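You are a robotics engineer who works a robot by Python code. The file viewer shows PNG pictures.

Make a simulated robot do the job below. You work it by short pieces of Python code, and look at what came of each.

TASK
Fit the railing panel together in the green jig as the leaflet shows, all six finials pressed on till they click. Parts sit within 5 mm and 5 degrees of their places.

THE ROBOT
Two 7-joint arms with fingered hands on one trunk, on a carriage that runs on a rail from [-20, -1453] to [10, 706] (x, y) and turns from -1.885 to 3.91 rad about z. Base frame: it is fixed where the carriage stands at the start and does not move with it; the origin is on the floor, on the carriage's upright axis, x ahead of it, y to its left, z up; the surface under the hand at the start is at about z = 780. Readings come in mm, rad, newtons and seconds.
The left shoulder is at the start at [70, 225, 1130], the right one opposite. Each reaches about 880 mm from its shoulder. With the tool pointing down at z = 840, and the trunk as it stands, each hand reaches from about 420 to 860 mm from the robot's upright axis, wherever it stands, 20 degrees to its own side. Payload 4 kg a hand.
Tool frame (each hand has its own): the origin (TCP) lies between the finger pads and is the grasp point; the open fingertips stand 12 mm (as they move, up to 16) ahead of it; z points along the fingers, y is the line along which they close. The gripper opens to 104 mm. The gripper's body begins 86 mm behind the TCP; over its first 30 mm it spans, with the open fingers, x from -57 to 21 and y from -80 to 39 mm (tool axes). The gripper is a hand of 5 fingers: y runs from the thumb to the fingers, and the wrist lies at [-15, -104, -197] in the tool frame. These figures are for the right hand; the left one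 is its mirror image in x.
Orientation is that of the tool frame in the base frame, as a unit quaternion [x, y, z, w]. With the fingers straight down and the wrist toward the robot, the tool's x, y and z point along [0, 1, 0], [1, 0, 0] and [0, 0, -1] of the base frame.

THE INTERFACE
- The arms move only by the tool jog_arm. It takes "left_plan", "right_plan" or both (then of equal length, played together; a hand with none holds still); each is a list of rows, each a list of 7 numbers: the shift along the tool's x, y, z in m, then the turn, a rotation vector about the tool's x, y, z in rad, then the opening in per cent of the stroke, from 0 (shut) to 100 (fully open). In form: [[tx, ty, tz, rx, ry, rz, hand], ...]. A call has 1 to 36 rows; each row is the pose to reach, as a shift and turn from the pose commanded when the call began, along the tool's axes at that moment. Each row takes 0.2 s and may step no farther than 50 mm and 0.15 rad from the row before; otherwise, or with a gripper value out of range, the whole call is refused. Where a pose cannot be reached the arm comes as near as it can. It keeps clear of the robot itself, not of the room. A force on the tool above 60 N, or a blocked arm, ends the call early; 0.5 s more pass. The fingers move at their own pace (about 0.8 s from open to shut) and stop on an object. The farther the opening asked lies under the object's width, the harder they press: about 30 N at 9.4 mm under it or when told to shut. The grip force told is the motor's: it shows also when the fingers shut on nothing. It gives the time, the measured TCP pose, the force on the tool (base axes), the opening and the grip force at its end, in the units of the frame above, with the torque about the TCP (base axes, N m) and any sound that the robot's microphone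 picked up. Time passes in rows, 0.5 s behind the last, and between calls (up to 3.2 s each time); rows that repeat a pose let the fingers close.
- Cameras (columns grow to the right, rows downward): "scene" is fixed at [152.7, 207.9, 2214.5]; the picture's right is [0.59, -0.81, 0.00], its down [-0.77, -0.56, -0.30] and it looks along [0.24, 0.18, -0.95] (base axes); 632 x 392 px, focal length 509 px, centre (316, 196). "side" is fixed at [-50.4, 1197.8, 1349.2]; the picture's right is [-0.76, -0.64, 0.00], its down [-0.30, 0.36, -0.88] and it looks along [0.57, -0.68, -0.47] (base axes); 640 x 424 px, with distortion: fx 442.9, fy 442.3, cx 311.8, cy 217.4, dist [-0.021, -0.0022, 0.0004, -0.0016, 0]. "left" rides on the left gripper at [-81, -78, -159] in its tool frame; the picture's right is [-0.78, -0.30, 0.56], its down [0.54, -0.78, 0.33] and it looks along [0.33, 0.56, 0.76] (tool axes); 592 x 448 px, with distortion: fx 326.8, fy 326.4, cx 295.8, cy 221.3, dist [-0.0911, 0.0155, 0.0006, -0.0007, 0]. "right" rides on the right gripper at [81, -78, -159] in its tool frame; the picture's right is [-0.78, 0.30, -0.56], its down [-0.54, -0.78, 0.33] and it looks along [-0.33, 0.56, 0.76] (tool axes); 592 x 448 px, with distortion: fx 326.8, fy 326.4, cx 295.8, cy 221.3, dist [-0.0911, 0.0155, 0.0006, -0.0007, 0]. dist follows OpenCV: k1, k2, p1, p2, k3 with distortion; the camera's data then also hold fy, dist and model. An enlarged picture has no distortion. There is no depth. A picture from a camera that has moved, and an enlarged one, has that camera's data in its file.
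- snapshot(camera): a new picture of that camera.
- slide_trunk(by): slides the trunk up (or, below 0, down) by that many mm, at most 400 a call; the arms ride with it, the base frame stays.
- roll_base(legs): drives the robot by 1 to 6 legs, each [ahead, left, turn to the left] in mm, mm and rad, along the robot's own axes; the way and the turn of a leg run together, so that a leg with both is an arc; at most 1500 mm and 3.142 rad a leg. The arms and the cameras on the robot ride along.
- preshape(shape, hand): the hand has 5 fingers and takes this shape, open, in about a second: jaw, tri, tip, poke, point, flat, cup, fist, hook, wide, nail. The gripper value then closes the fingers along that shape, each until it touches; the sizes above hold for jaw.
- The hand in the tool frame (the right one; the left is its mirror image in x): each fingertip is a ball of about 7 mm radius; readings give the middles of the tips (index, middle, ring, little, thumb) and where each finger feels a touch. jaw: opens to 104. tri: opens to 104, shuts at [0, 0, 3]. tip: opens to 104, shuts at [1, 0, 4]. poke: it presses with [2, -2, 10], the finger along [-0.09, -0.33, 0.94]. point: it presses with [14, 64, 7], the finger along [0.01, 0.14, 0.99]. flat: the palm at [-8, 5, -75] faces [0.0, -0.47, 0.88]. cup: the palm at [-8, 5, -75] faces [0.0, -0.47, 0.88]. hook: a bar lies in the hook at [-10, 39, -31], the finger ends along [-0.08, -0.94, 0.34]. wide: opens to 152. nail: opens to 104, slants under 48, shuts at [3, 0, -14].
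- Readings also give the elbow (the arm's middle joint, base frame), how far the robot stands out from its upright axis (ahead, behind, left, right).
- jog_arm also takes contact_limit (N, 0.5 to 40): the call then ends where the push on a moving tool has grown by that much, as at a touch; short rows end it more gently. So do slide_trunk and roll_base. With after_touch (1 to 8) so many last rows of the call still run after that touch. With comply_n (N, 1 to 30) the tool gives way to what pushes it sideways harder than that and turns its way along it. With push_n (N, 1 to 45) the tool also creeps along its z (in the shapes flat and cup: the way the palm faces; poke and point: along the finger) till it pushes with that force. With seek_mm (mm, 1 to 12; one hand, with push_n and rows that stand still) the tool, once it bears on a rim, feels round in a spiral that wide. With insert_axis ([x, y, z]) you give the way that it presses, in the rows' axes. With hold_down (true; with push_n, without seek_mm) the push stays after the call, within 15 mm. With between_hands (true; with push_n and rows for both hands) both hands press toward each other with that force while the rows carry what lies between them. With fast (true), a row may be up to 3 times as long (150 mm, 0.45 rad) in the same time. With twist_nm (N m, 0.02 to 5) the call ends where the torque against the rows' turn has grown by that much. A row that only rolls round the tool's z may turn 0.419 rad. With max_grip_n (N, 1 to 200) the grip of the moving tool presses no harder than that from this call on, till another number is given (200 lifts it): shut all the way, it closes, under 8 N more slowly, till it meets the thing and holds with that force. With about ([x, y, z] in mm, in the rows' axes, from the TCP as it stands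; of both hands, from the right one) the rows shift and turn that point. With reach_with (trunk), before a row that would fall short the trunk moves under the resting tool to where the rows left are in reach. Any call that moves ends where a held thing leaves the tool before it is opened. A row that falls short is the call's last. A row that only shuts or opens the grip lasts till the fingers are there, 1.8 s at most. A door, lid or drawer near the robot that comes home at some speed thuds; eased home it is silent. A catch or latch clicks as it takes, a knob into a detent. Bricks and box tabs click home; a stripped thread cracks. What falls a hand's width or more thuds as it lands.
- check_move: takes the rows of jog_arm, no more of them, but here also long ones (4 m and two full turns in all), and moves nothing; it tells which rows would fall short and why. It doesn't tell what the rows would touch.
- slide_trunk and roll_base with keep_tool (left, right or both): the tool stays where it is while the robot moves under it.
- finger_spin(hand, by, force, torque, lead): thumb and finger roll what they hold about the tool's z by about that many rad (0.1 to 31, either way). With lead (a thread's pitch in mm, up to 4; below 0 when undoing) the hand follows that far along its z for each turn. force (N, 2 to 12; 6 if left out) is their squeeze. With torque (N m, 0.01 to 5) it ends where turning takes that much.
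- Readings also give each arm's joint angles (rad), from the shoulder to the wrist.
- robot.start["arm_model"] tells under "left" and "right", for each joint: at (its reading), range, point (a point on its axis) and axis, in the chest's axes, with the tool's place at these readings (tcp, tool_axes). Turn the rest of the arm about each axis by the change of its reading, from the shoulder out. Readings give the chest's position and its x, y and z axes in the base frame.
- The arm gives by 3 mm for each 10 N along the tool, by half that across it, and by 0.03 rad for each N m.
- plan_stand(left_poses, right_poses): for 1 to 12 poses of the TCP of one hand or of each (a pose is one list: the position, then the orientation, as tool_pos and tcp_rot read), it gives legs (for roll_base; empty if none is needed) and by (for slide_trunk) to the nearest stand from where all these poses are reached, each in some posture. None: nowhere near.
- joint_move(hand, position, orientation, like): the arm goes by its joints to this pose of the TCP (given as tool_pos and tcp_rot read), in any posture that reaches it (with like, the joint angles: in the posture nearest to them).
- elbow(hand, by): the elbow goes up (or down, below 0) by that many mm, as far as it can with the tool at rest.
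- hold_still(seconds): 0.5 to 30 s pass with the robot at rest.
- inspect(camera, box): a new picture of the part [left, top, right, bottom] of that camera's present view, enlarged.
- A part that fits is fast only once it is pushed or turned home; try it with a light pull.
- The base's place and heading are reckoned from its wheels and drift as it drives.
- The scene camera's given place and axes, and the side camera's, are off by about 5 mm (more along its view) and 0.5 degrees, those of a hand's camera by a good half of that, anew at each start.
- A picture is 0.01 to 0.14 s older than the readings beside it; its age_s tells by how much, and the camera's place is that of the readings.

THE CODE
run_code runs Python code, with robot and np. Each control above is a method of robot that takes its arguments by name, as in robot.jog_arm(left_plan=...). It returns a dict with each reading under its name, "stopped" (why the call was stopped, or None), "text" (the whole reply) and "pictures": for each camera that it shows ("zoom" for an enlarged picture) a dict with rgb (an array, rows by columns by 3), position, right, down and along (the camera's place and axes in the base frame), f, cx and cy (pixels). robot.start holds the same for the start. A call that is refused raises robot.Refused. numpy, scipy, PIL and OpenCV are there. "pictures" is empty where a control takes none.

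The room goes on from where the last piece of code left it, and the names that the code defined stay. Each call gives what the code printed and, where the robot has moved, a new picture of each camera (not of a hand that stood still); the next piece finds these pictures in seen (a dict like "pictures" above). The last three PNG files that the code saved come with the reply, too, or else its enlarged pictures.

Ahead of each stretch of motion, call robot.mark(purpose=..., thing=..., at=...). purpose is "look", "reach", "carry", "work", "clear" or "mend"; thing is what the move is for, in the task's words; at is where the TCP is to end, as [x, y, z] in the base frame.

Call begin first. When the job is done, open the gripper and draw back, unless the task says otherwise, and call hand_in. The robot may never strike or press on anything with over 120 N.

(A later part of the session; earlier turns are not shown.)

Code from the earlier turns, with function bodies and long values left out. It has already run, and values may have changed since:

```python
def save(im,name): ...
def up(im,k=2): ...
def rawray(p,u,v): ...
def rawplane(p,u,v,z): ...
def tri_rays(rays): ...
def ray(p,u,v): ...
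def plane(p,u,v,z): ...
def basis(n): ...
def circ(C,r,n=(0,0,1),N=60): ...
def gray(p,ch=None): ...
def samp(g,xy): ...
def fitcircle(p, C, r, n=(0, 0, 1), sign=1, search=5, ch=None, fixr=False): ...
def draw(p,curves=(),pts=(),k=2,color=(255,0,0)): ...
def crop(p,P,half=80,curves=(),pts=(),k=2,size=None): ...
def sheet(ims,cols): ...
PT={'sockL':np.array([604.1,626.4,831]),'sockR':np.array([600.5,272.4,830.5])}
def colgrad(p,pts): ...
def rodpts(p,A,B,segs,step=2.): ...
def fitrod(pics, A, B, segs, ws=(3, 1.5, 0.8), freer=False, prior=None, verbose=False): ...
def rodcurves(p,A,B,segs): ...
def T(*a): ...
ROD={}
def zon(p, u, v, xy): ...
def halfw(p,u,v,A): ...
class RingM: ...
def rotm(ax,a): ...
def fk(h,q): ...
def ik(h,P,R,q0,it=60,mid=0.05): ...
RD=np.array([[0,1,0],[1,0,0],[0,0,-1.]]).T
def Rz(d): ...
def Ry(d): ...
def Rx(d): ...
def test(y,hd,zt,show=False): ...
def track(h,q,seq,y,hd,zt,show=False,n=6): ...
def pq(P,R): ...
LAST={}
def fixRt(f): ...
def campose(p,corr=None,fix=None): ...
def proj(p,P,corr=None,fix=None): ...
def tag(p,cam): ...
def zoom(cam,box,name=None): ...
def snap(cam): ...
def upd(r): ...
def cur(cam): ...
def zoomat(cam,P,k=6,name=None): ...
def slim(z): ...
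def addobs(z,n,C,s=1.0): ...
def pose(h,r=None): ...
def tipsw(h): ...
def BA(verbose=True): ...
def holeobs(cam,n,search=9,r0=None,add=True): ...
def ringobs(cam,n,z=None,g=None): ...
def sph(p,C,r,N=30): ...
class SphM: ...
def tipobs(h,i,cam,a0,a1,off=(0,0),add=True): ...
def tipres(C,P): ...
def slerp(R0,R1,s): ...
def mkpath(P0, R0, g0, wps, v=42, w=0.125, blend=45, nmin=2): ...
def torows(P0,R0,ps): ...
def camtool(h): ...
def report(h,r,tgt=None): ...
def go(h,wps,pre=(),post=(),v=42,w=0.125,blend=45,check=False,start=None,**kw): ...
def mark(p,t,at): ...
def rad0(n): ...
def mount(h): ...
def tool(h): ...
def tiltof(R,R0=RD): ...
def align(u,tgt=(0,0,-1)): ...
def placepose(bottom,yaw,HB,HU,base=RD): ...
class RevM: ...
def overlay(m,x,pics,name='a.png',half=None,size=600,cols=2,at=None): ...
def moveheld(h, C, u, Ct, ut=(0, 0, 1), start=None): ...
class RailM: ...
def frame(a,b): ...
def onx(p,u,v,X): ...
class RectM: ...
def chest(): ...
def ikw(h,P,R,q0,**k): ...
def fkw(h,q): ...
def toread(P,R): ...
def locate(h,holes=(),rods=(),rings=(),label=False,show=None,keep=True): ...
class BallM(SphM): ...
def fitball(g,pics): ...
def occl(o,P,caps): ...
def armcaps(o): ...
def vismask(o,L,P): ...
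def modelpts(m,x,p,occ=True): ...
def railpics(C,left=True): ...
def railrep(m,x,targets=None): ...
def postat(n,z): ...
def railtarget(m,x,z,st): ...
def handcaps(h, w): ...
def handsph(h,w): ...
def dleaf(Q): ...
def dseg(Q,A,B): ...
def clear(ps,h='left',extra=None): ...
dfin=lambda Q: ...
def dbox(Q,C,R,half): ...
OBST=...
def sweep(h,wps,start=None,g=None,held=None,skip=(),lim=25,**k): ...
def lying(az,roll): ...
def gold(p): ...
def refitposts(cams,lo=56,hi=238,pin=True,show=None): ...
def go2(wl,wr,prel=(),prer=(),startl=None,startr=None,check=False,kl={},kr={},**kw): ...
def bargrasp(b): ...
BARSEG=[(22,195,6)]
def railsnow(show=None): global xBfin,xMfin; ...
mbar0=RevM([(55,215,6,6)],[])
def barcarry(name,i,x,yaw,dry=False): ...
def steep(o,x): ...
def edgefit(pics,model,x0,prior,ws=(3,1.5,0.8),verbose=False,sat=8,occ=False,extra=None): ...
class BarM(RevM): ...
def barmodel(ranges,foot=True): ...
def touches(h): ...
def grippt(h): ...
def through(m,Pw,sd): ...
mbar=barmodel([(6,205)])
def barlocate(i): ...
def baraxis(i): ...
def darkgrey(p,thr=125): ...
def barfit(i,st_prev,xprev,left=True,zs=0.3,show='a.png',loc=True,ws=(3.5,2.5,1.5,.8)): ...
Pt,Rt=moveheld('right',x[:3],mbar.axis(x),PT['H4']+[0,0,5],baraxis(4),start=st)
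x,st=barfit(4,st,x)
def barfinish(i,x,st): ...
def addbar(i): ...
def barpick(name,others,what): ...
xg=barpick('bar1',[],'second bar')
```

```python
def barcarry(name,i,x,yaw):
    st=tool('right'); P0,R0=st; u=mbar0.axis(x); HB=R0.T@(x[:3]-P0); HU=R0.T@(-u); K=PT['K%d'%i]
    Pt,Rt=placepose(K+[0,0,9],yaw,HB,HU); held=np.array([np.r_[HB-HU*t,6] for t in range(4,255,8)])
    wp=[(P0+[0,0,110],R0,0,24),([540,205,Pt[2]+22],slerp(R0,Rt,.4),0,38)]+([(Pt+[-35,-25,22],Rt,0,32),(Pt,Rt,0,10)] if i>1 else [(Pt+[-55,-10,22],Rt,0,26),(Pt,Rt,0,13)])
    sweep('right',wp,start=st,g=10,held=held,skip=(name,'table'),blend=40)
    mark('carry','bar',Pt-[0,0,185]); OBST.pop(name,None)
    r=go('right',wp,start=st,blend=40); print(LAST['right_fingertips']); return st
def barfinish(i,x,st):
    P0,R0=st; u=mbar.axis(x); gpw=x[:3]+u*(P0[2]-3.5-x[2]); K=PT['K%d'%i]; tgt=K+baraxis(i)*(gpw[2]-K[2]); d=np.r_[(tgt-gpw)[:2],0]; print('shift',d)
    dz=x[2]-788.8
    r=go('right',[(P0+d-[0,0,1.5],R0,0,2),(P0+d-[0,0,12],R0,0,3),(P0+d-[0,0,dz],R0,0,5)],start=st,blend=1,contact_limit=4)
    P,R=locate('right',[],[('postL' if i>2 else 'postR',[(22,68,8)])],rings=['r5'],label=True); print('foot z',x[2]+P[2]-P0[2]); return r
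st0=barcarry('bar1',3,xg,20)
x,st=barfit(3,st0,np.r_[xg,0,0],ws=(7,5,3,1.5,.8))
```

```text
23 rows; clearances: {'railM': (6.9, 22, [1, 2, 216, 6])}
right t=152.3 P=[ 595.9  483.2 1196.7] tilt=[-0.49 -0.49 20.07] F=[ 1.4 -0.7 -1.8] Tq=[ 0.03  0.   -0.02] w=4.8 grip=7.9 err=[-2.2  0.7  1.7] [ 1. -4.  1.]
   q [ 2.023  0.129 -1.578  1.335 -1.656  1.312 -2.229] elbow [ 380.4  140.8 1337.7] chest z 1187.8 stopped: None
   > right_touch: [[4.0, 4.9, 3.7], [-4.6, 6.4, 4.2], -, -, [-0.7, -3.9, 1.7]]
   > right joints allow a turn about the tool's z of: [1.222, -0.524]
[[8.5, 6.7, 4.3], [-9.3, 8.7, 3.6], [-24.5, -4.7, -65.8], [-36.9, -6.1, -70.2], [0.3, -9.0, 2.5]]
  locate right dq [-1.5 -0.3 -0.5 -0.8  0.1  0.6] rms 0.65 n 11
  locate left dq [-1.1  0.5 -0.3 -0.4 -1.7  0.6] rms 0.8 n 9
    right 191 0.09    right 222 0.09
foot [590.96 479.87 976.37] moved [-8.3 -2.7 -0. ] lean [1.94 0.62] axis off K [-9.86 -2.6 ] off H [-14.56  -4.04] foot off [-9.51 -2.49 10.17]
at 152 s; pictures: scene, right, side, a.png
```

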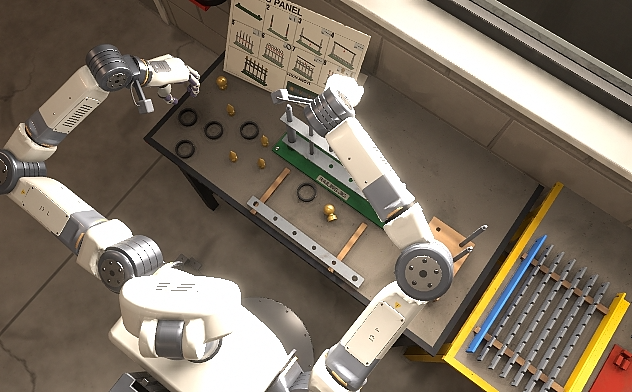

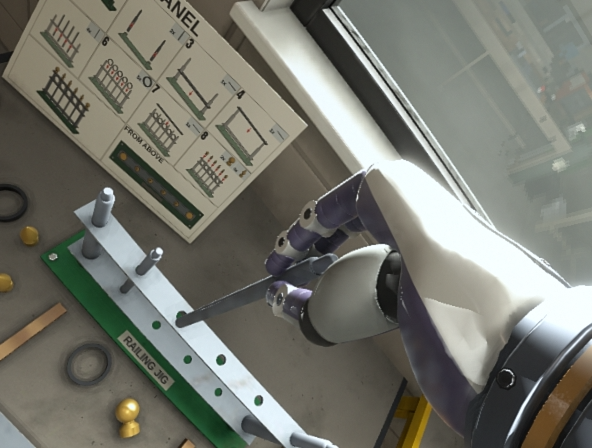

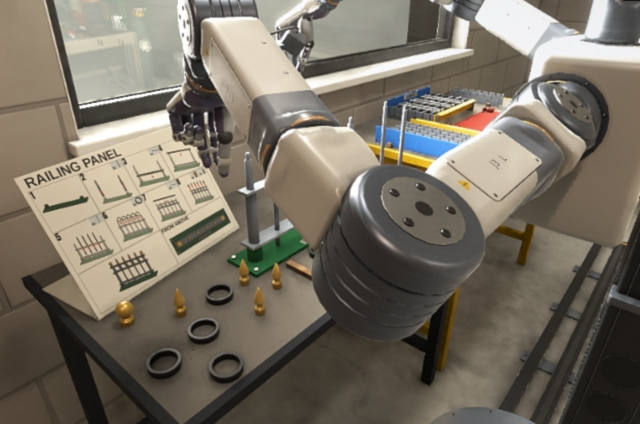

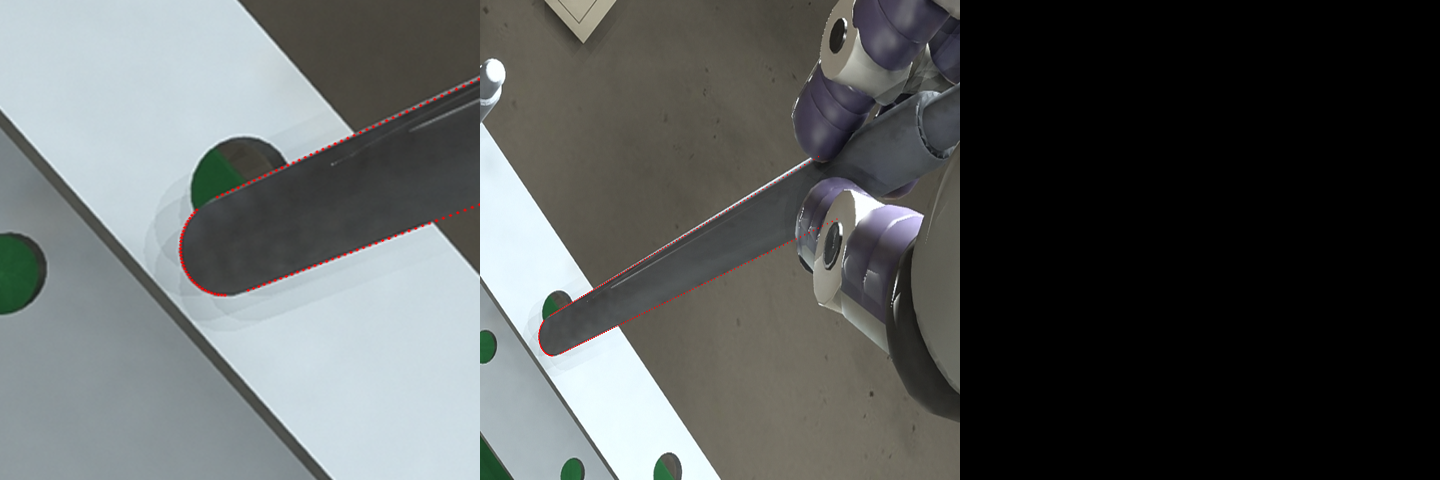

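```python
def baralign(i,x,st,h=4):
    Pt,Rt=moveheld('right',x[:3],mbar.axis(x),PT['K%d'%i]+[0,0,h],baraxis(i),start=st)
    go('right',[(Pt,Rt,0,6)],w=0.015,start=st); return barfit(i,st,x)
x,st=baralign(3,x,st)
```

```text
right t=153.7 P=[ 598.3  481.3 1190.8] tilt=[-0.16 -2.44 20.06] F=[ 0.6  0.6 -2.5] Tq=[ 0.05 -0.02  0.01] w=4.8 grip=8.0 err=[ 0.5 -1.4  0.7] [1. 2. 1.]
   q [ 2.019  0.148 -1.59   1.381 -1.696  1.283 -2.192] elbow [ 381.5  137.5 1333.6] chest z 1187.8 stopped: None
   > right_touch: [[4.6, 5.0, 3.8], [-5.0, 5.7, 4.0], -, -, [0.2, -3.4, 2.8]]
   > right joints allow a turn about the tool's z of: [1.222, -0.524]
  locate right dq [-1.  -0.2 -0.1 -1.5  0.  -0.5] rms 0.62 n 11
  locate left dq [-1.1  0.5 -0.3 -0.4 -1.8  0.6] rms 0.81 n 9
    right 187 0.09    right 225 0.11
foot [597.81 480.29 971.38] moved [-2.  -1.2  0. ] lean [0.52 0.35] axis off K [-2.71 -2.1 ] off H [-4.19 -2.92] foot off [-2.66 -2.07  5.18]
at 154 s; pictures: scene, right, side, a.png
```

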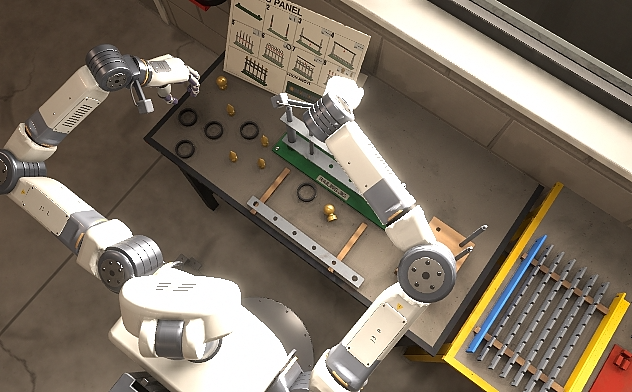

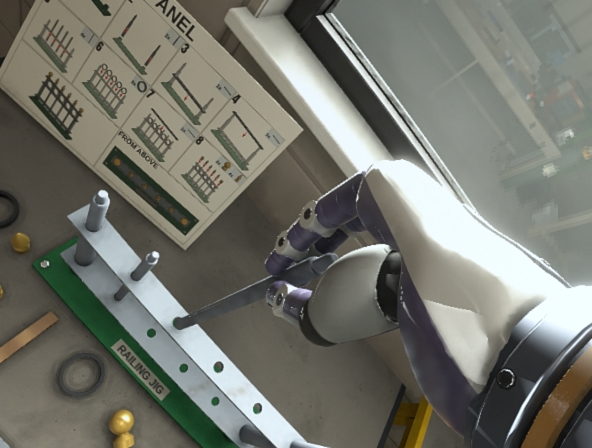

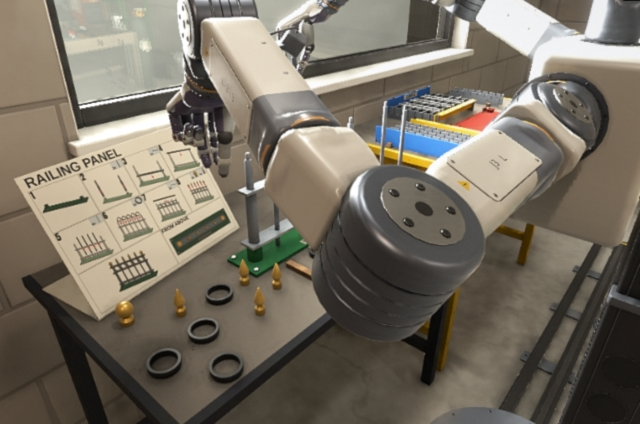

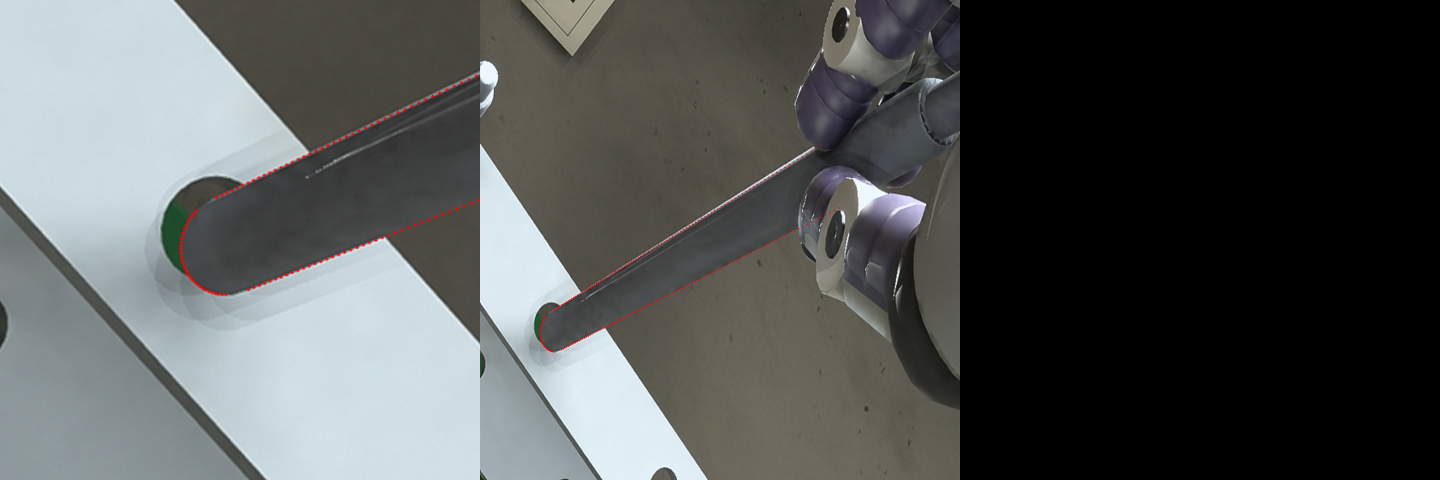

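```python
def barenter(i,x,st):
    P0,R0=st; d=np.r_[(PT['K%d'%i]-x[:3])[:2],0]; dz=x[2]-PT['K%d'%i][2]+12
    r=go('right',[(P0+d,R0,0,1.8),(P0+d-[0,0,dz],R0,0,3)],start=st,blend=0.5,contact_limit=2.5)
    if r['stopped'] is not None or r['right_contact_force'][2]>0.3: print('NOT IN'); return None
    Pt,Rt=moveheld('right',x[:3],mbar.axis(x),PT['H%d'%i]+[0,0,5],baraxis(i),start=st)
    go('right',[(Pt,Rt,0,14)],start=tool('right')); return barfit(i,st,x)
out=barenter(3,x,st)
if out: x,st=out
```

```text
right t=155.8 P=[ 601.6  484.4 1174.6] tilt=[-0.16 -2.44 19.97] F=[ 0.3  0.  -2.2] Tq=[ 0.01 -0.01 -0.02] w=4.8 grip=8.1 err=[1.3 0.4 0.5] [ 1.  0. -1.]
   q [ 1.997  0.143 -1.606  1.391 -1.721  1.262 -2.173] elbow [ 385.7  142.4 1330.8] chest z 1187.8 stopped: None
   > right_touch: [[3.4, 4.6, 4.2], [-5.2, 6.4, 3.5], -, -, [0.5, -3.8, 2.4]]
   > right joints allow a turn about the tool's z of: [1.222, -0.524]
right t=158.3 P=[ 597.5  481.9 1061.7] tilt=[ 0.08 -3.5  19.97] F=[ 0.2  0.  -2.3] Tq=[-0.01  0.03  0.01] w=4.7 grip=8.1 err=[-0.6 -0.8  0.5] [ 2. -6. -1.]
   q [ 1.85   0.182 -1.73   1.557 -1.939  1.134 -1.974] elbow [ 402.  127. 1280.] chest z 1187.8 stopped: None
   > right_touch: [[4.2, 5.0, 4.3], [-5.2, 6.1, 3.9], -, -, [-1.1, -3.9, 3.5]]
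   > right joints allow a turn about the tool's z of: [1.571, -0.698]
  locate right dq [ 0.2 -0.4 -0.2 -1.3  1.1 -0.1] rms 0.76 n 11
  locate left dq [-1.1  0.6 -0.3 -0.4 -1.9  0.5] rms 0.85 n 9
    right 127 0.06    right 164 0.1    left 94 0.21
foot [600.67 483.47 841.86] moved [-0.2  1.3  0.2] lean [-0.28 -0.32] axis off K [-0.4   0.41] off H [-0.08  1.11] foot off [-0.1   1.08  5.6 ]
at 158 s; pictures: scene, right, side, a.png
```

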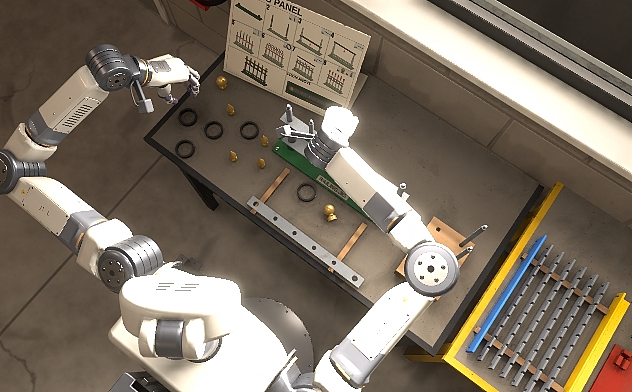

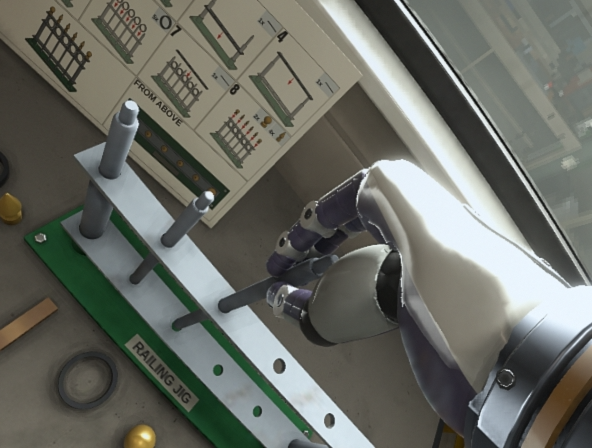

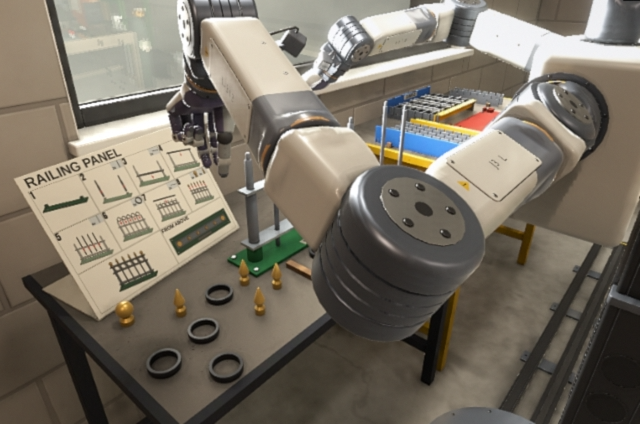

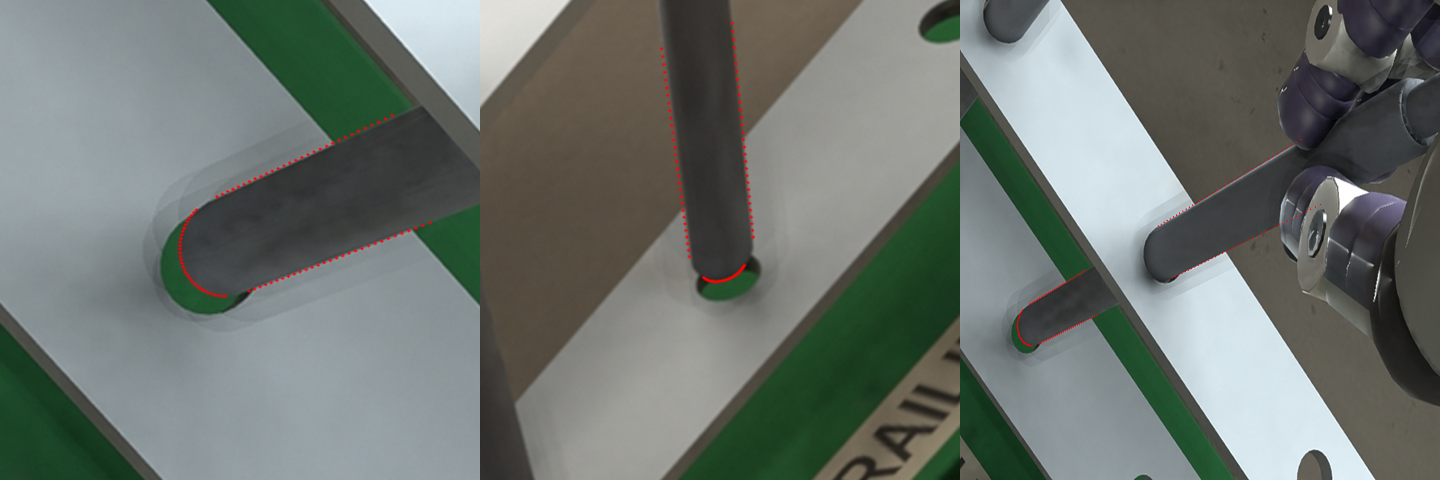

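```python
import inspect as _ins
r=barfinish(3,x,st); print(r['stopped'], r['right_contact_force'], LAST['right_fingertips'])
```

```text
shift [0.632 0.086 0.   ]
right t=161.5 P=[ 598.9  482.2 1009.3] tilt=[ 0.   -3.42 20.06] F=[0.4 0.1 1.9] Tq=[-0.03  0.    0.  ] w=4.4 grip=7.7 err=[ 1.  -0.4  0.8] [ 1. -1.  1.]
   q [ 1.775  0.175 -1.787  1.569 -2.042  1.082 -1.908] elbow [ 406.4  131.7 1254. ] chest z 1189.1 stopped: None
   > right_touch: [[3.7, 5.1, 3.5], [-6.0, 6.3, 3.4], -, -, [-0.2, -4.2, 3.2]]
   > right joints allow a turn about the tool's z of: [1.571, -0.698]
  locate right dq [ 0.1 -0.4 -1.   0.4  0.7 -0.6] rms 0.51 n 7
foot z 790.9593884791811
None [0.4, 0.1, 1.9] [[8.5, 6.7, 4.3], [-9.3, 8.7, 3.6], [-24.5, -4.7, -65.8], [-36.9, -6.1, -70.2], [1.9, -8.7, 2.0]]
at 162 s; pictures: scene, right, side, 809_zoom.png, 810_zoom.png, 811_zoom.png
```

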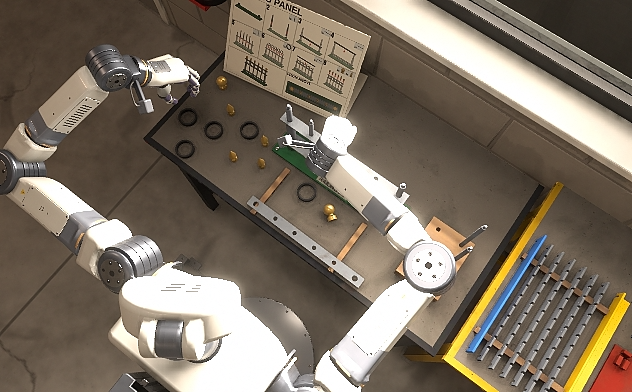

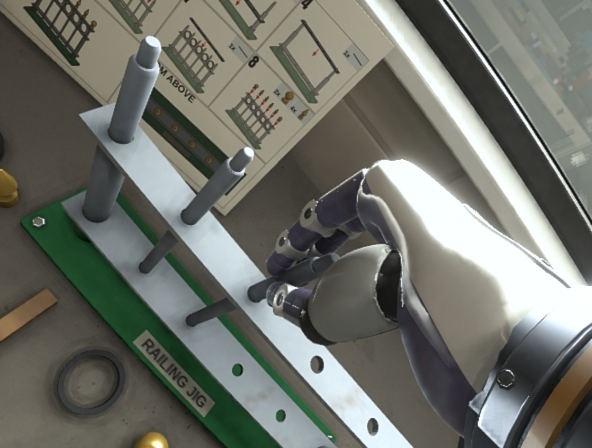

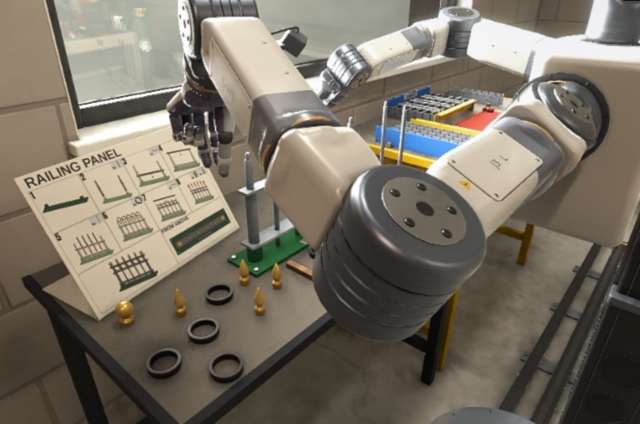

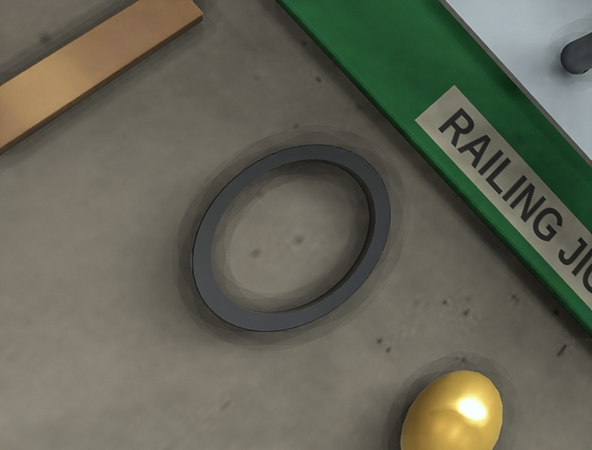

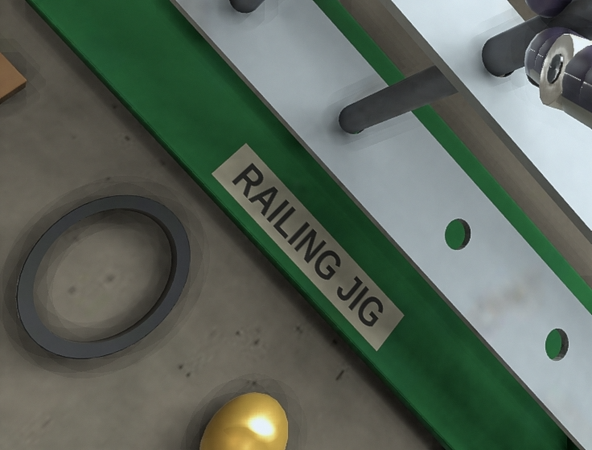

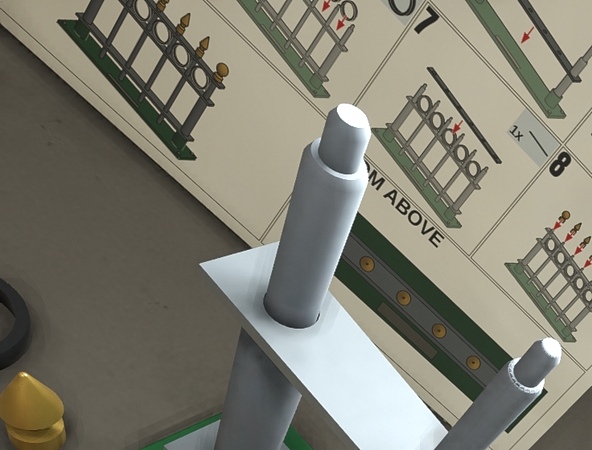

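```python
addbar(3)
print({k:ROD[k] for k in ROD if k.startswith('bar')}, list(OBST))
xg=barpick('bar4',[],'third bar'); print(xg)
```

```text
{'bar1': (array([ 626.785,  132.459, 1044.712]), array([626.82 , 132.717, 844.712])), 'bar2': (array([ 561.861,  133.259, 1044.671]), array([561.926, 133.453, 844.671])), 'bar3': (array([ 625.741,   57.713, 1045.042]), array([626.128,  57.513, 845.042])), 'bar4': (array([ 560.622,   58.605, 1045.001]), array([561.139,  58.353, 845.001]))} ['leaf', 'table', 'postR', 'postL', 'railB', 'plate', 'railM', 'railT', 'bar3', 'bar4', 's1', 's2', 's3', 's4', 'b1', 'pick4', 'pick3']
24 rows; clearances: {'pick3': (8.5, 0, [-9, 22, 4, 8]), 'bar3': (14.1, 23, [9, 39, -38, 10])}
right t=163.0 P=[ 599.2  481.6 1009. ] tilt=[ 0.16 -3.42 20.06] F=[-0.2 -0.1 -0.1] Tq=[ 0.03 -0.01  0.02] w=31.6 grip=0.0 err=[ 0.3 -0.6 -0.3] [3. 0. 0.]
   q [ 1.772  0.175 -1.789  1.569 -2.044  1.082 -1.906] elbow [ 410.3  130.4 1250.5] chest z 1189.0 stopped: None
   > right_mean force: [-0.11, 0.32, 0.89]
   > right joints allow a turn about the tool's z of: [1.571, -0.698]
right t=168.2 P=[ 560.7   58.7 1006.1] tilt=[ 0.08 -0.08  0.19] F=[ 0.   0.2 -0.5] Tq=[-0.01 -0.03  0.01] w=31.6 grip=0.0 err=[ 1.7  0.3 -2.9] [ 1. -1.  3.]
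   q [ 1.868  1.239 -1.868  1.965 -1.957  1.051 -2.297] elbow [ 202.2 -146.8 1221. ] chest z 1186.1 stopped: None
   > right joints allow a turn about the tool's z of: [5.585, -0.349]
  locate right dq [ 0.1  1.  -0.3 -0.8  0.  -0.3] rms 0.11 n 4
[ 560.373   59.329 1006.02 ] [-0.13  0.13  0.2 ] bar in tool [-0.727  0.244 -0.98 ]
right t=171.2 P=[ 559.9   56.6 1006.5] tilt=[ 0.08 -0.08  0.19] F=[0.4 0.  0.7] Tq=[ 0.02 -0.01  0.02] w=5.6 grip=5.9 err=[ 0.9 -1.4  0.5] [ 4. -4. -0.]
   q [ 1.866  1.246 -1.866  1.967 -1.957  1.051 -2.302] elbow [ 198.5 -150.2 1217.1] chest z 1186.1 stopped: None
   > right_mean force: [-0.23, -0.1, 0.18]
   > right_touch: [[5.3, 4.9, 3.7], [-4.9, 4.2, 3.1], -, -, [1.2, -5.5, 2.1]]
   > right joints allow a turn about the tool's z of: [5.585, -0.349]
[[8.7, 8.7, 3.5], [-9.3, 8.6, 2.7], [-24.4, -6.7, -59.0], [-35.7, -8.7, -65.6], [-0.2, -11.6, 3.5]]
  locate right dq [-0.5  0.2 -0.5  0.4  0.  -0.5] rms 0.53 n 2
grip point [0.457 0.801 2.967] 6.344595654656904
[561.139  58.353 784.8    -0.003  -0.002]
at 171 s; pictures: scene, right, side, 816_zoom.png, 817_zoom.png, 820_zoom.png
```

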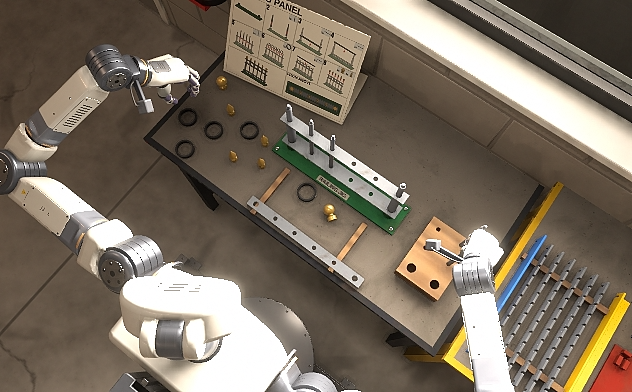

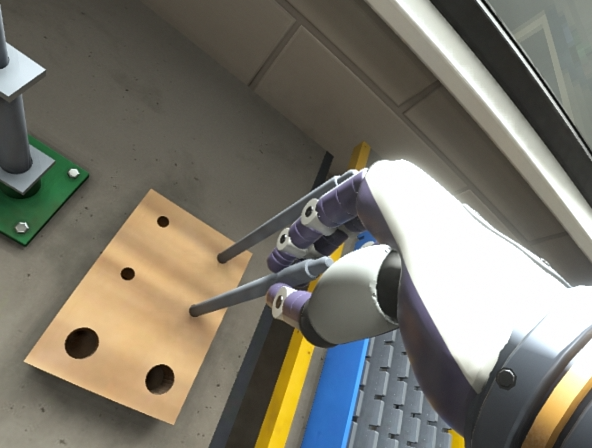

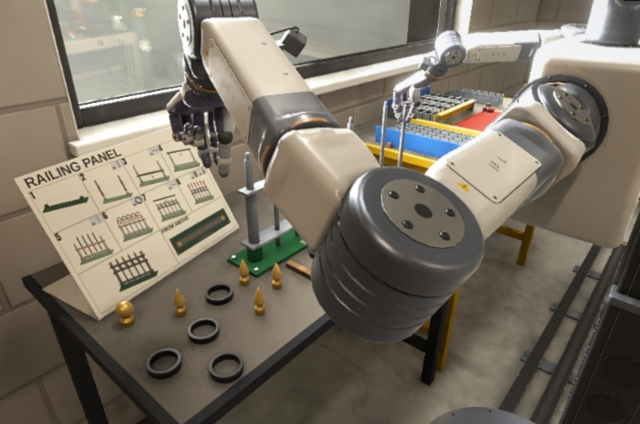

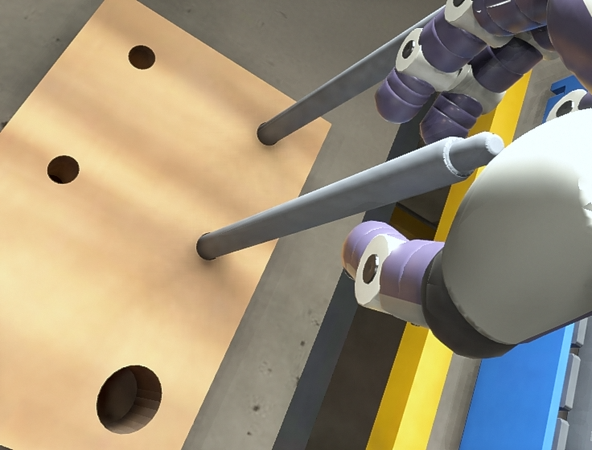

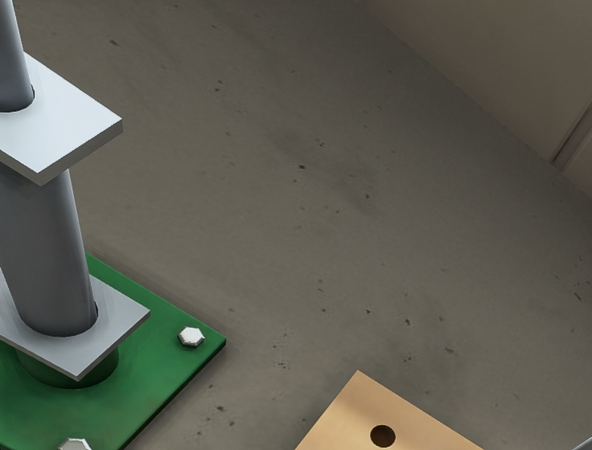

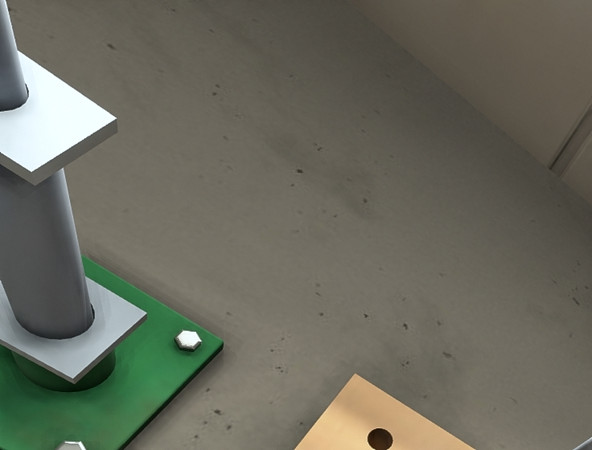

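```python
def precomp(xg,deg=1.5):
    P,R=tool('right'); gp,_=grippt('right'); G=P+R@gp; L=G[2]-xg[2]; u=np.r_[xg[3]+np.radians(deg),xg[4],1]
    return np.r_[G-u*L,u[:2]]
xg2=precomp(xg); print(xg2)
st0=barcarry('bar4',2,xg2,20)
x,st=barfit(2,st0,np.r_[xg2,0,0],ws=(7,5,3,1.5,.8))
```

```text
[555.439  58.353 784.8     0.023  -0.002]
21 rows; clearances: {'bar3': (18.1, 0, [9, 34, -38, 10]), 'railM': (6.8, 20, [1, -4, 217, 6])}
right t=175.8 P=[ 597.7  411.7 1197.1] tilt=[ 0.08 -1.38 19.81] F=[ 0.8  0.4 -1.9] Tq=[-0.01 -0.02  0.03] w=2.7 grip=7.7 err=[-1.3  0.   1.2] [ 1. -1. -3.]
   q [ 2.059  0.332 -1.63   1.506 -1.628  1.258 -2.25 ] elbow [ 366.4   72.8 1340.2] chest z 1189.0 stopped: None
   > right_touch: [[5.3, 5.1, 4.3], [-5.1, 5.6, 4.2], -, -, [-0.4, -4.4, 2.6]]
   > right joints allow a turn about the tool's z of: [1.745, -0.524]
[[8.5, 7.7, 3.9], [-10.0, 7.7, 3.8], [-25.6, -4.4, -64.8], [-37.6, -4.6, -69.7], [0.0, -10.0, 3.4]]
  locate right dq [-0.5  0.4 -0.2 -1.3  1.8  0.5] rms 0.74 n 10
  locate left dq [-1.1  0.6 -0.3 -0.3 -1.8  0.5] rms 0.85 n 9
    right 162 0.05    right 195 0.07
foot [593.86 418.64 976.42] moved [-5.4  7.1 -0. ] lean [ 1.61 -1.72] axis off K [-6.09  6.58] off H [-10.18  10.46] foot off [-5.8   6.27 10.27]
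at 176 s; pictures: scene, right, side, a.png
```

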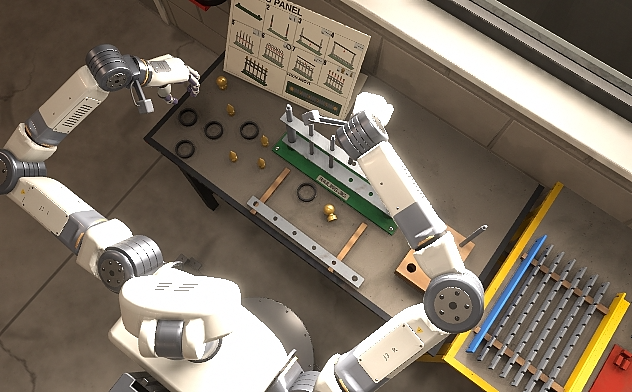

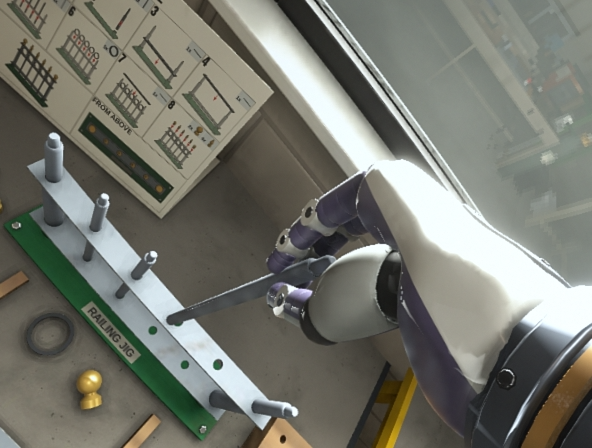

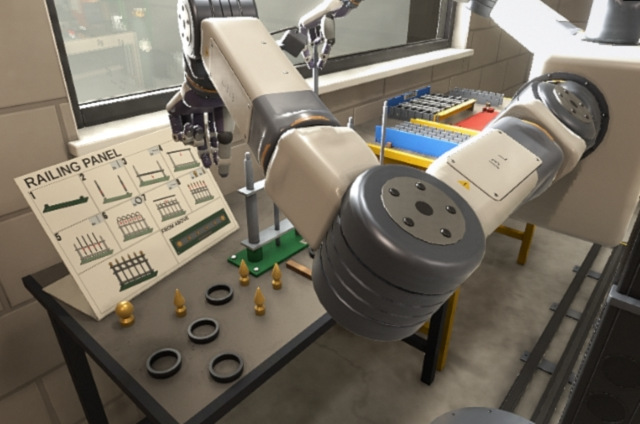

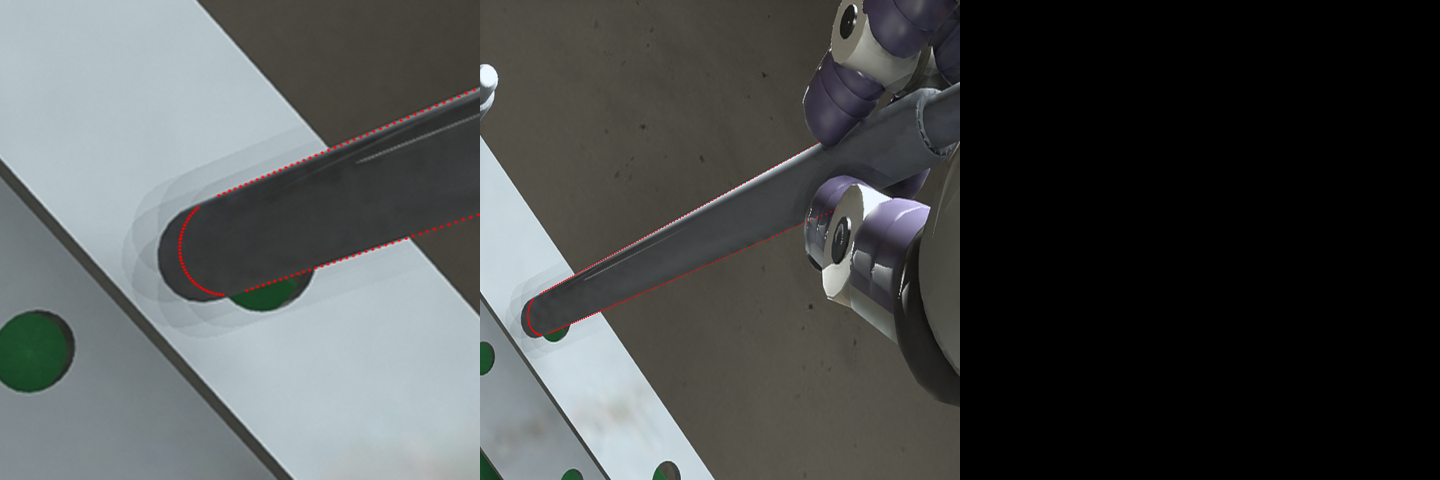

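```python
xi=x.copy(); xi[:2]+=[-2.2,2.3]; xi[3:5]+=[2.2/220,-2.3/220]
x,st=barfit(2,st,xi,left=False,loc=False,ws=(3,2,1.5,.8))
for cam in ['left','side','scene']:
    p=cur(cam); print(cam,proj(p,x[:3]))
```

```text
right 180 0.05    right 224 0.06
foot [591.14 419.91 976.42] moved [-0.5 -1.   0. ] lean [ 2.33 -2.06] axis off K [-8.93  7.92] off H [-14.66  12.56] foot off [-8.51  7.55 10.27]
left [513.095 -38.002]
side [316.075 159.321]
scene [349.935 163.236]
at 176 s; pictures: a.png
```

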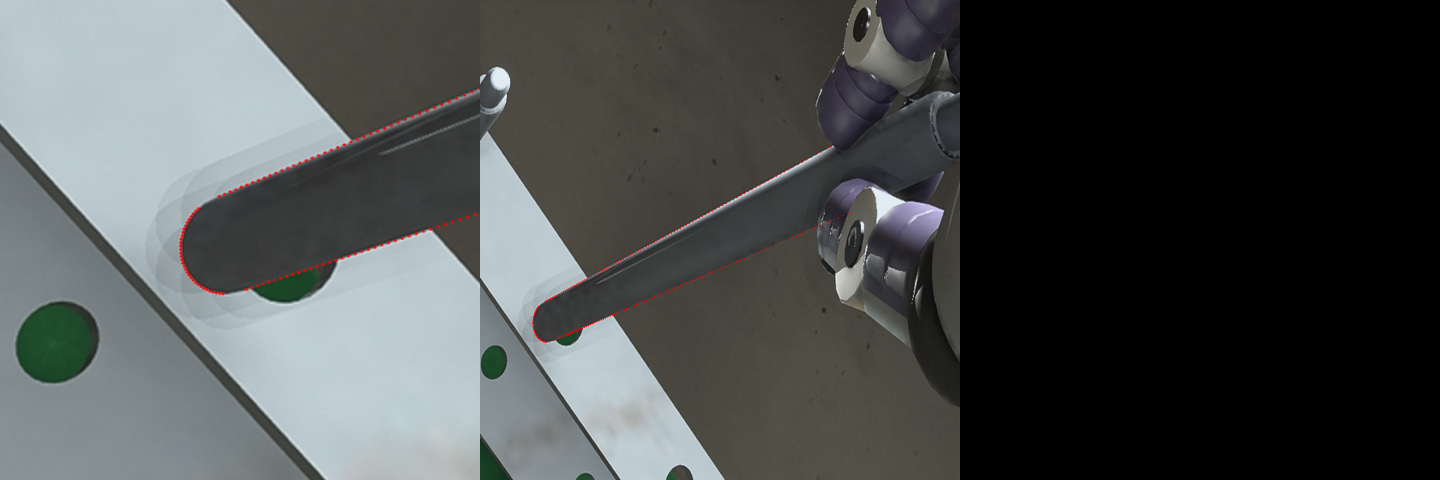

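```python
u=mbar.axis(x); z=zoomat('right',x[:3]+u*246,k=5)
save(draw(z,[circ(x[:3]+u*246,6,N=40),circ(x[:3]+u*260,3.3,N=30)]),'a.png')
```

```text
at 176 s; pictures: a.png
```

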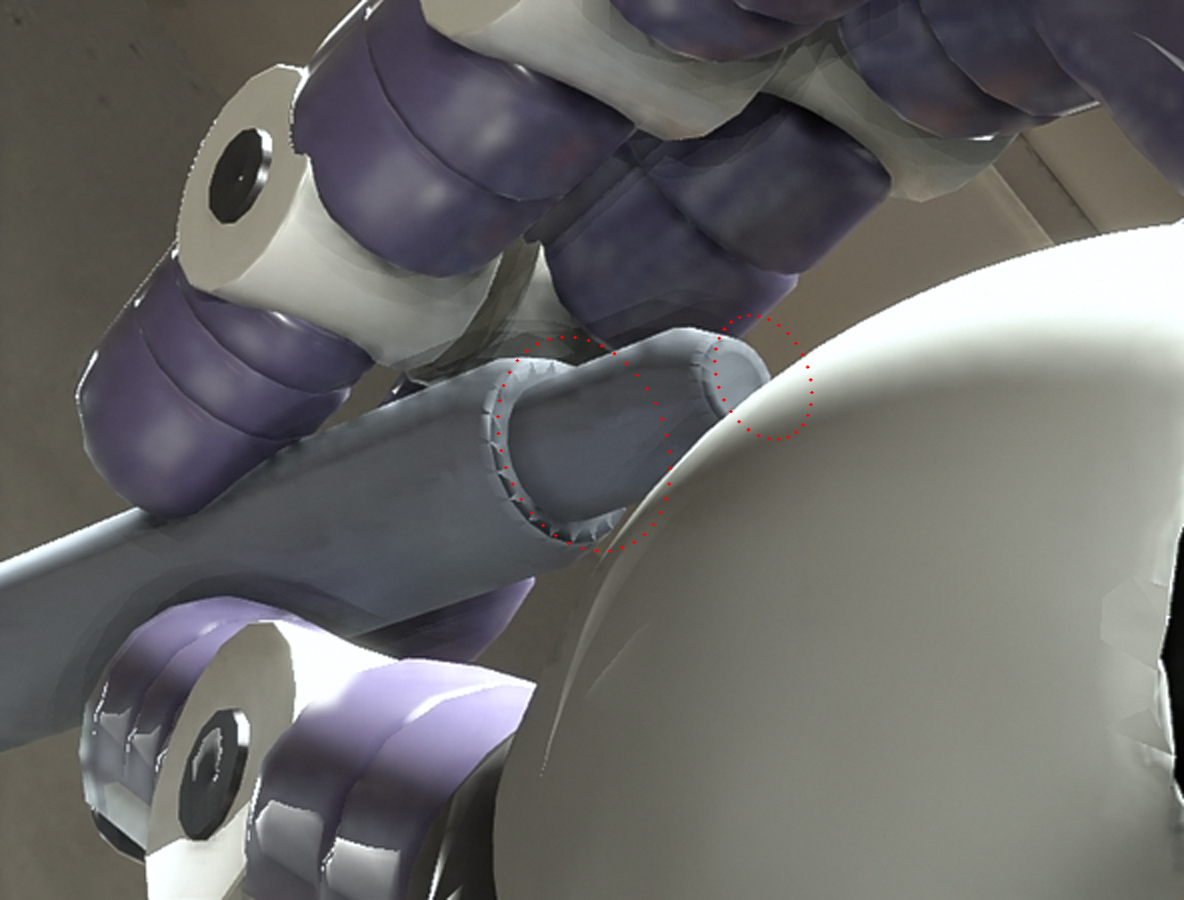

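```python
x,st=baralign(2,x,st,h=5)
```

```text
right t=177.3 P=[ 597.1  412.  1191.6] tilt=[-2.36 -3.5  19.74] F=[ 0.7 -0.3 -1.7] Tq=[0.   0.02 0.  ] w=2.7 grip=8.0 err=[ 0.2  0.4 -0.5] [ 3.  2. -1.]
   q [ 2.07   0.326 -1.651  1.541 -1.676  1.258 -2.22 ] elbow [ 364.2   76.8 1341.9] chest z 1189.0 stopped: None
   > right_touch: [[5.1, 5.8, 3.6], [-4.6, 5.1, 3.9], -, -, [0.1, -4.4, 2.4]]
   > right joints allow a turn about the tool's z of: [1.745, -0.524]
  locate right dq [-0.2 -0.4 -0.8 -1.   0.9  0.9] rms 1.01 n 10
  locate left dq [-1.1  0.5 -0.4 -0.4 -1.7  0.5] rms 0.77 n 9
    right 178 0.06    right 210 0.11
foot [598.34 410.74 971.04] moved [-0.2 -1.7  0. ] lean [-0.01  0.35] axis off K [-1.32 -1.66] off H [-1.75 -2.48] foot off [-1.32 -1.63  4.9 ]
at 177 s; pictures: scene, right, side, a.png
```

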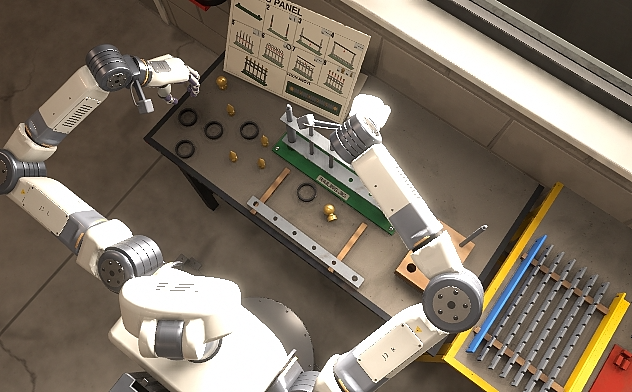

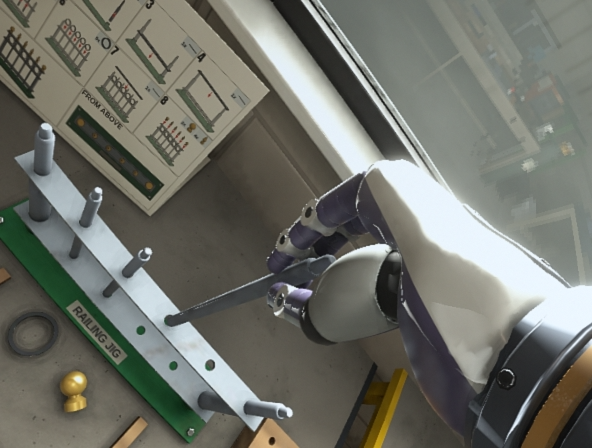

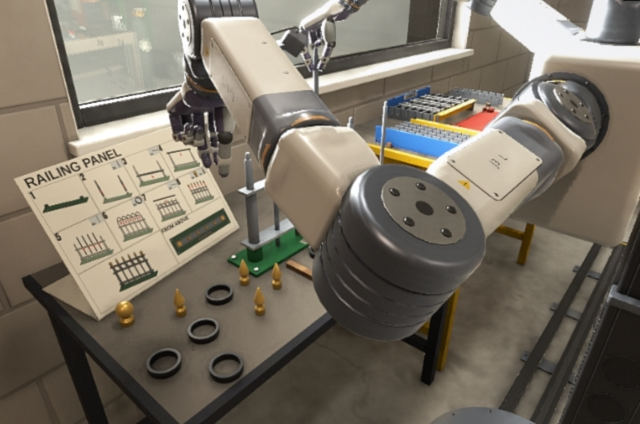

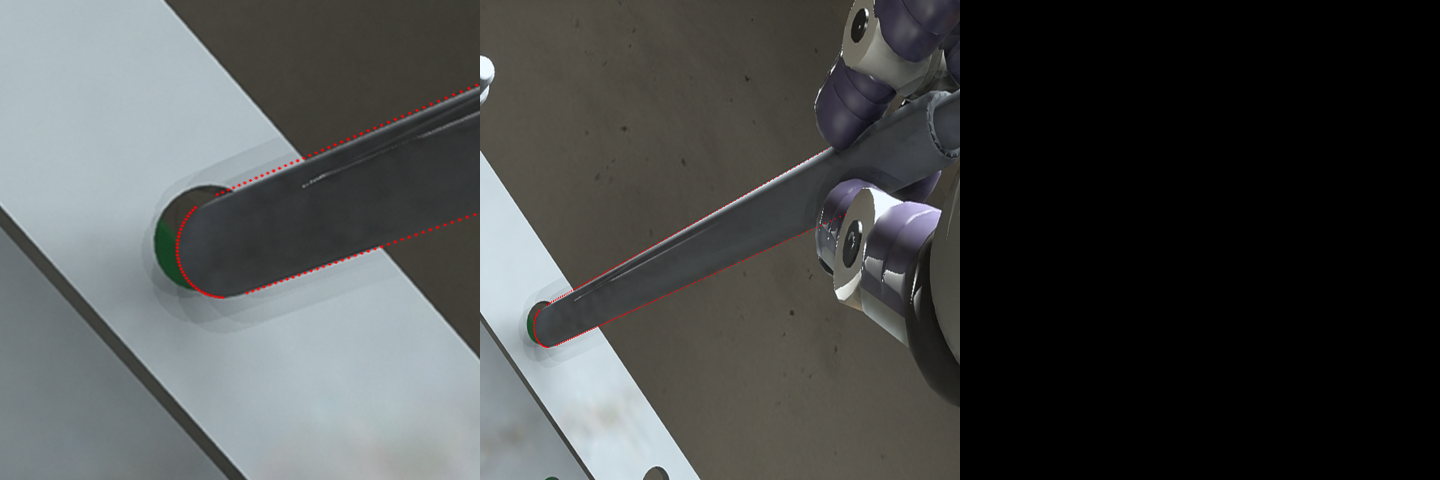

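```python
xi=x.copy(); xi[:2]+=[-0.2,-0.3]; xi[5:]=[0,0]
x,st=barfit(2,st,xi,left=False,loc=False,ws=(1.5,1,.8)); print(x, rad0('K2'))
z=zoomat('right',x[:3],k=6); save(crop(z,x[:3],110,[modelpts(barmodel([(6,205)]),x,z,False),circ(PT['K2'],rad0('K2'),N=40)],size=880),'b.png')
```

```text
right 178 0.07    right 203 0.12
foot [598.27 410.7  971.06] moved [0.1 0.3 0. ] lean [0.01 0.36] axis off K [-1.39 -1.7 ] off H [-1.86 -2.54] foot off [-1.39 -1.67  4.92]
[598.268 410.699 971.059   0.      0.006   0.147   0.036] 6.3
at 177 s; pictures: a.png, b.png
```

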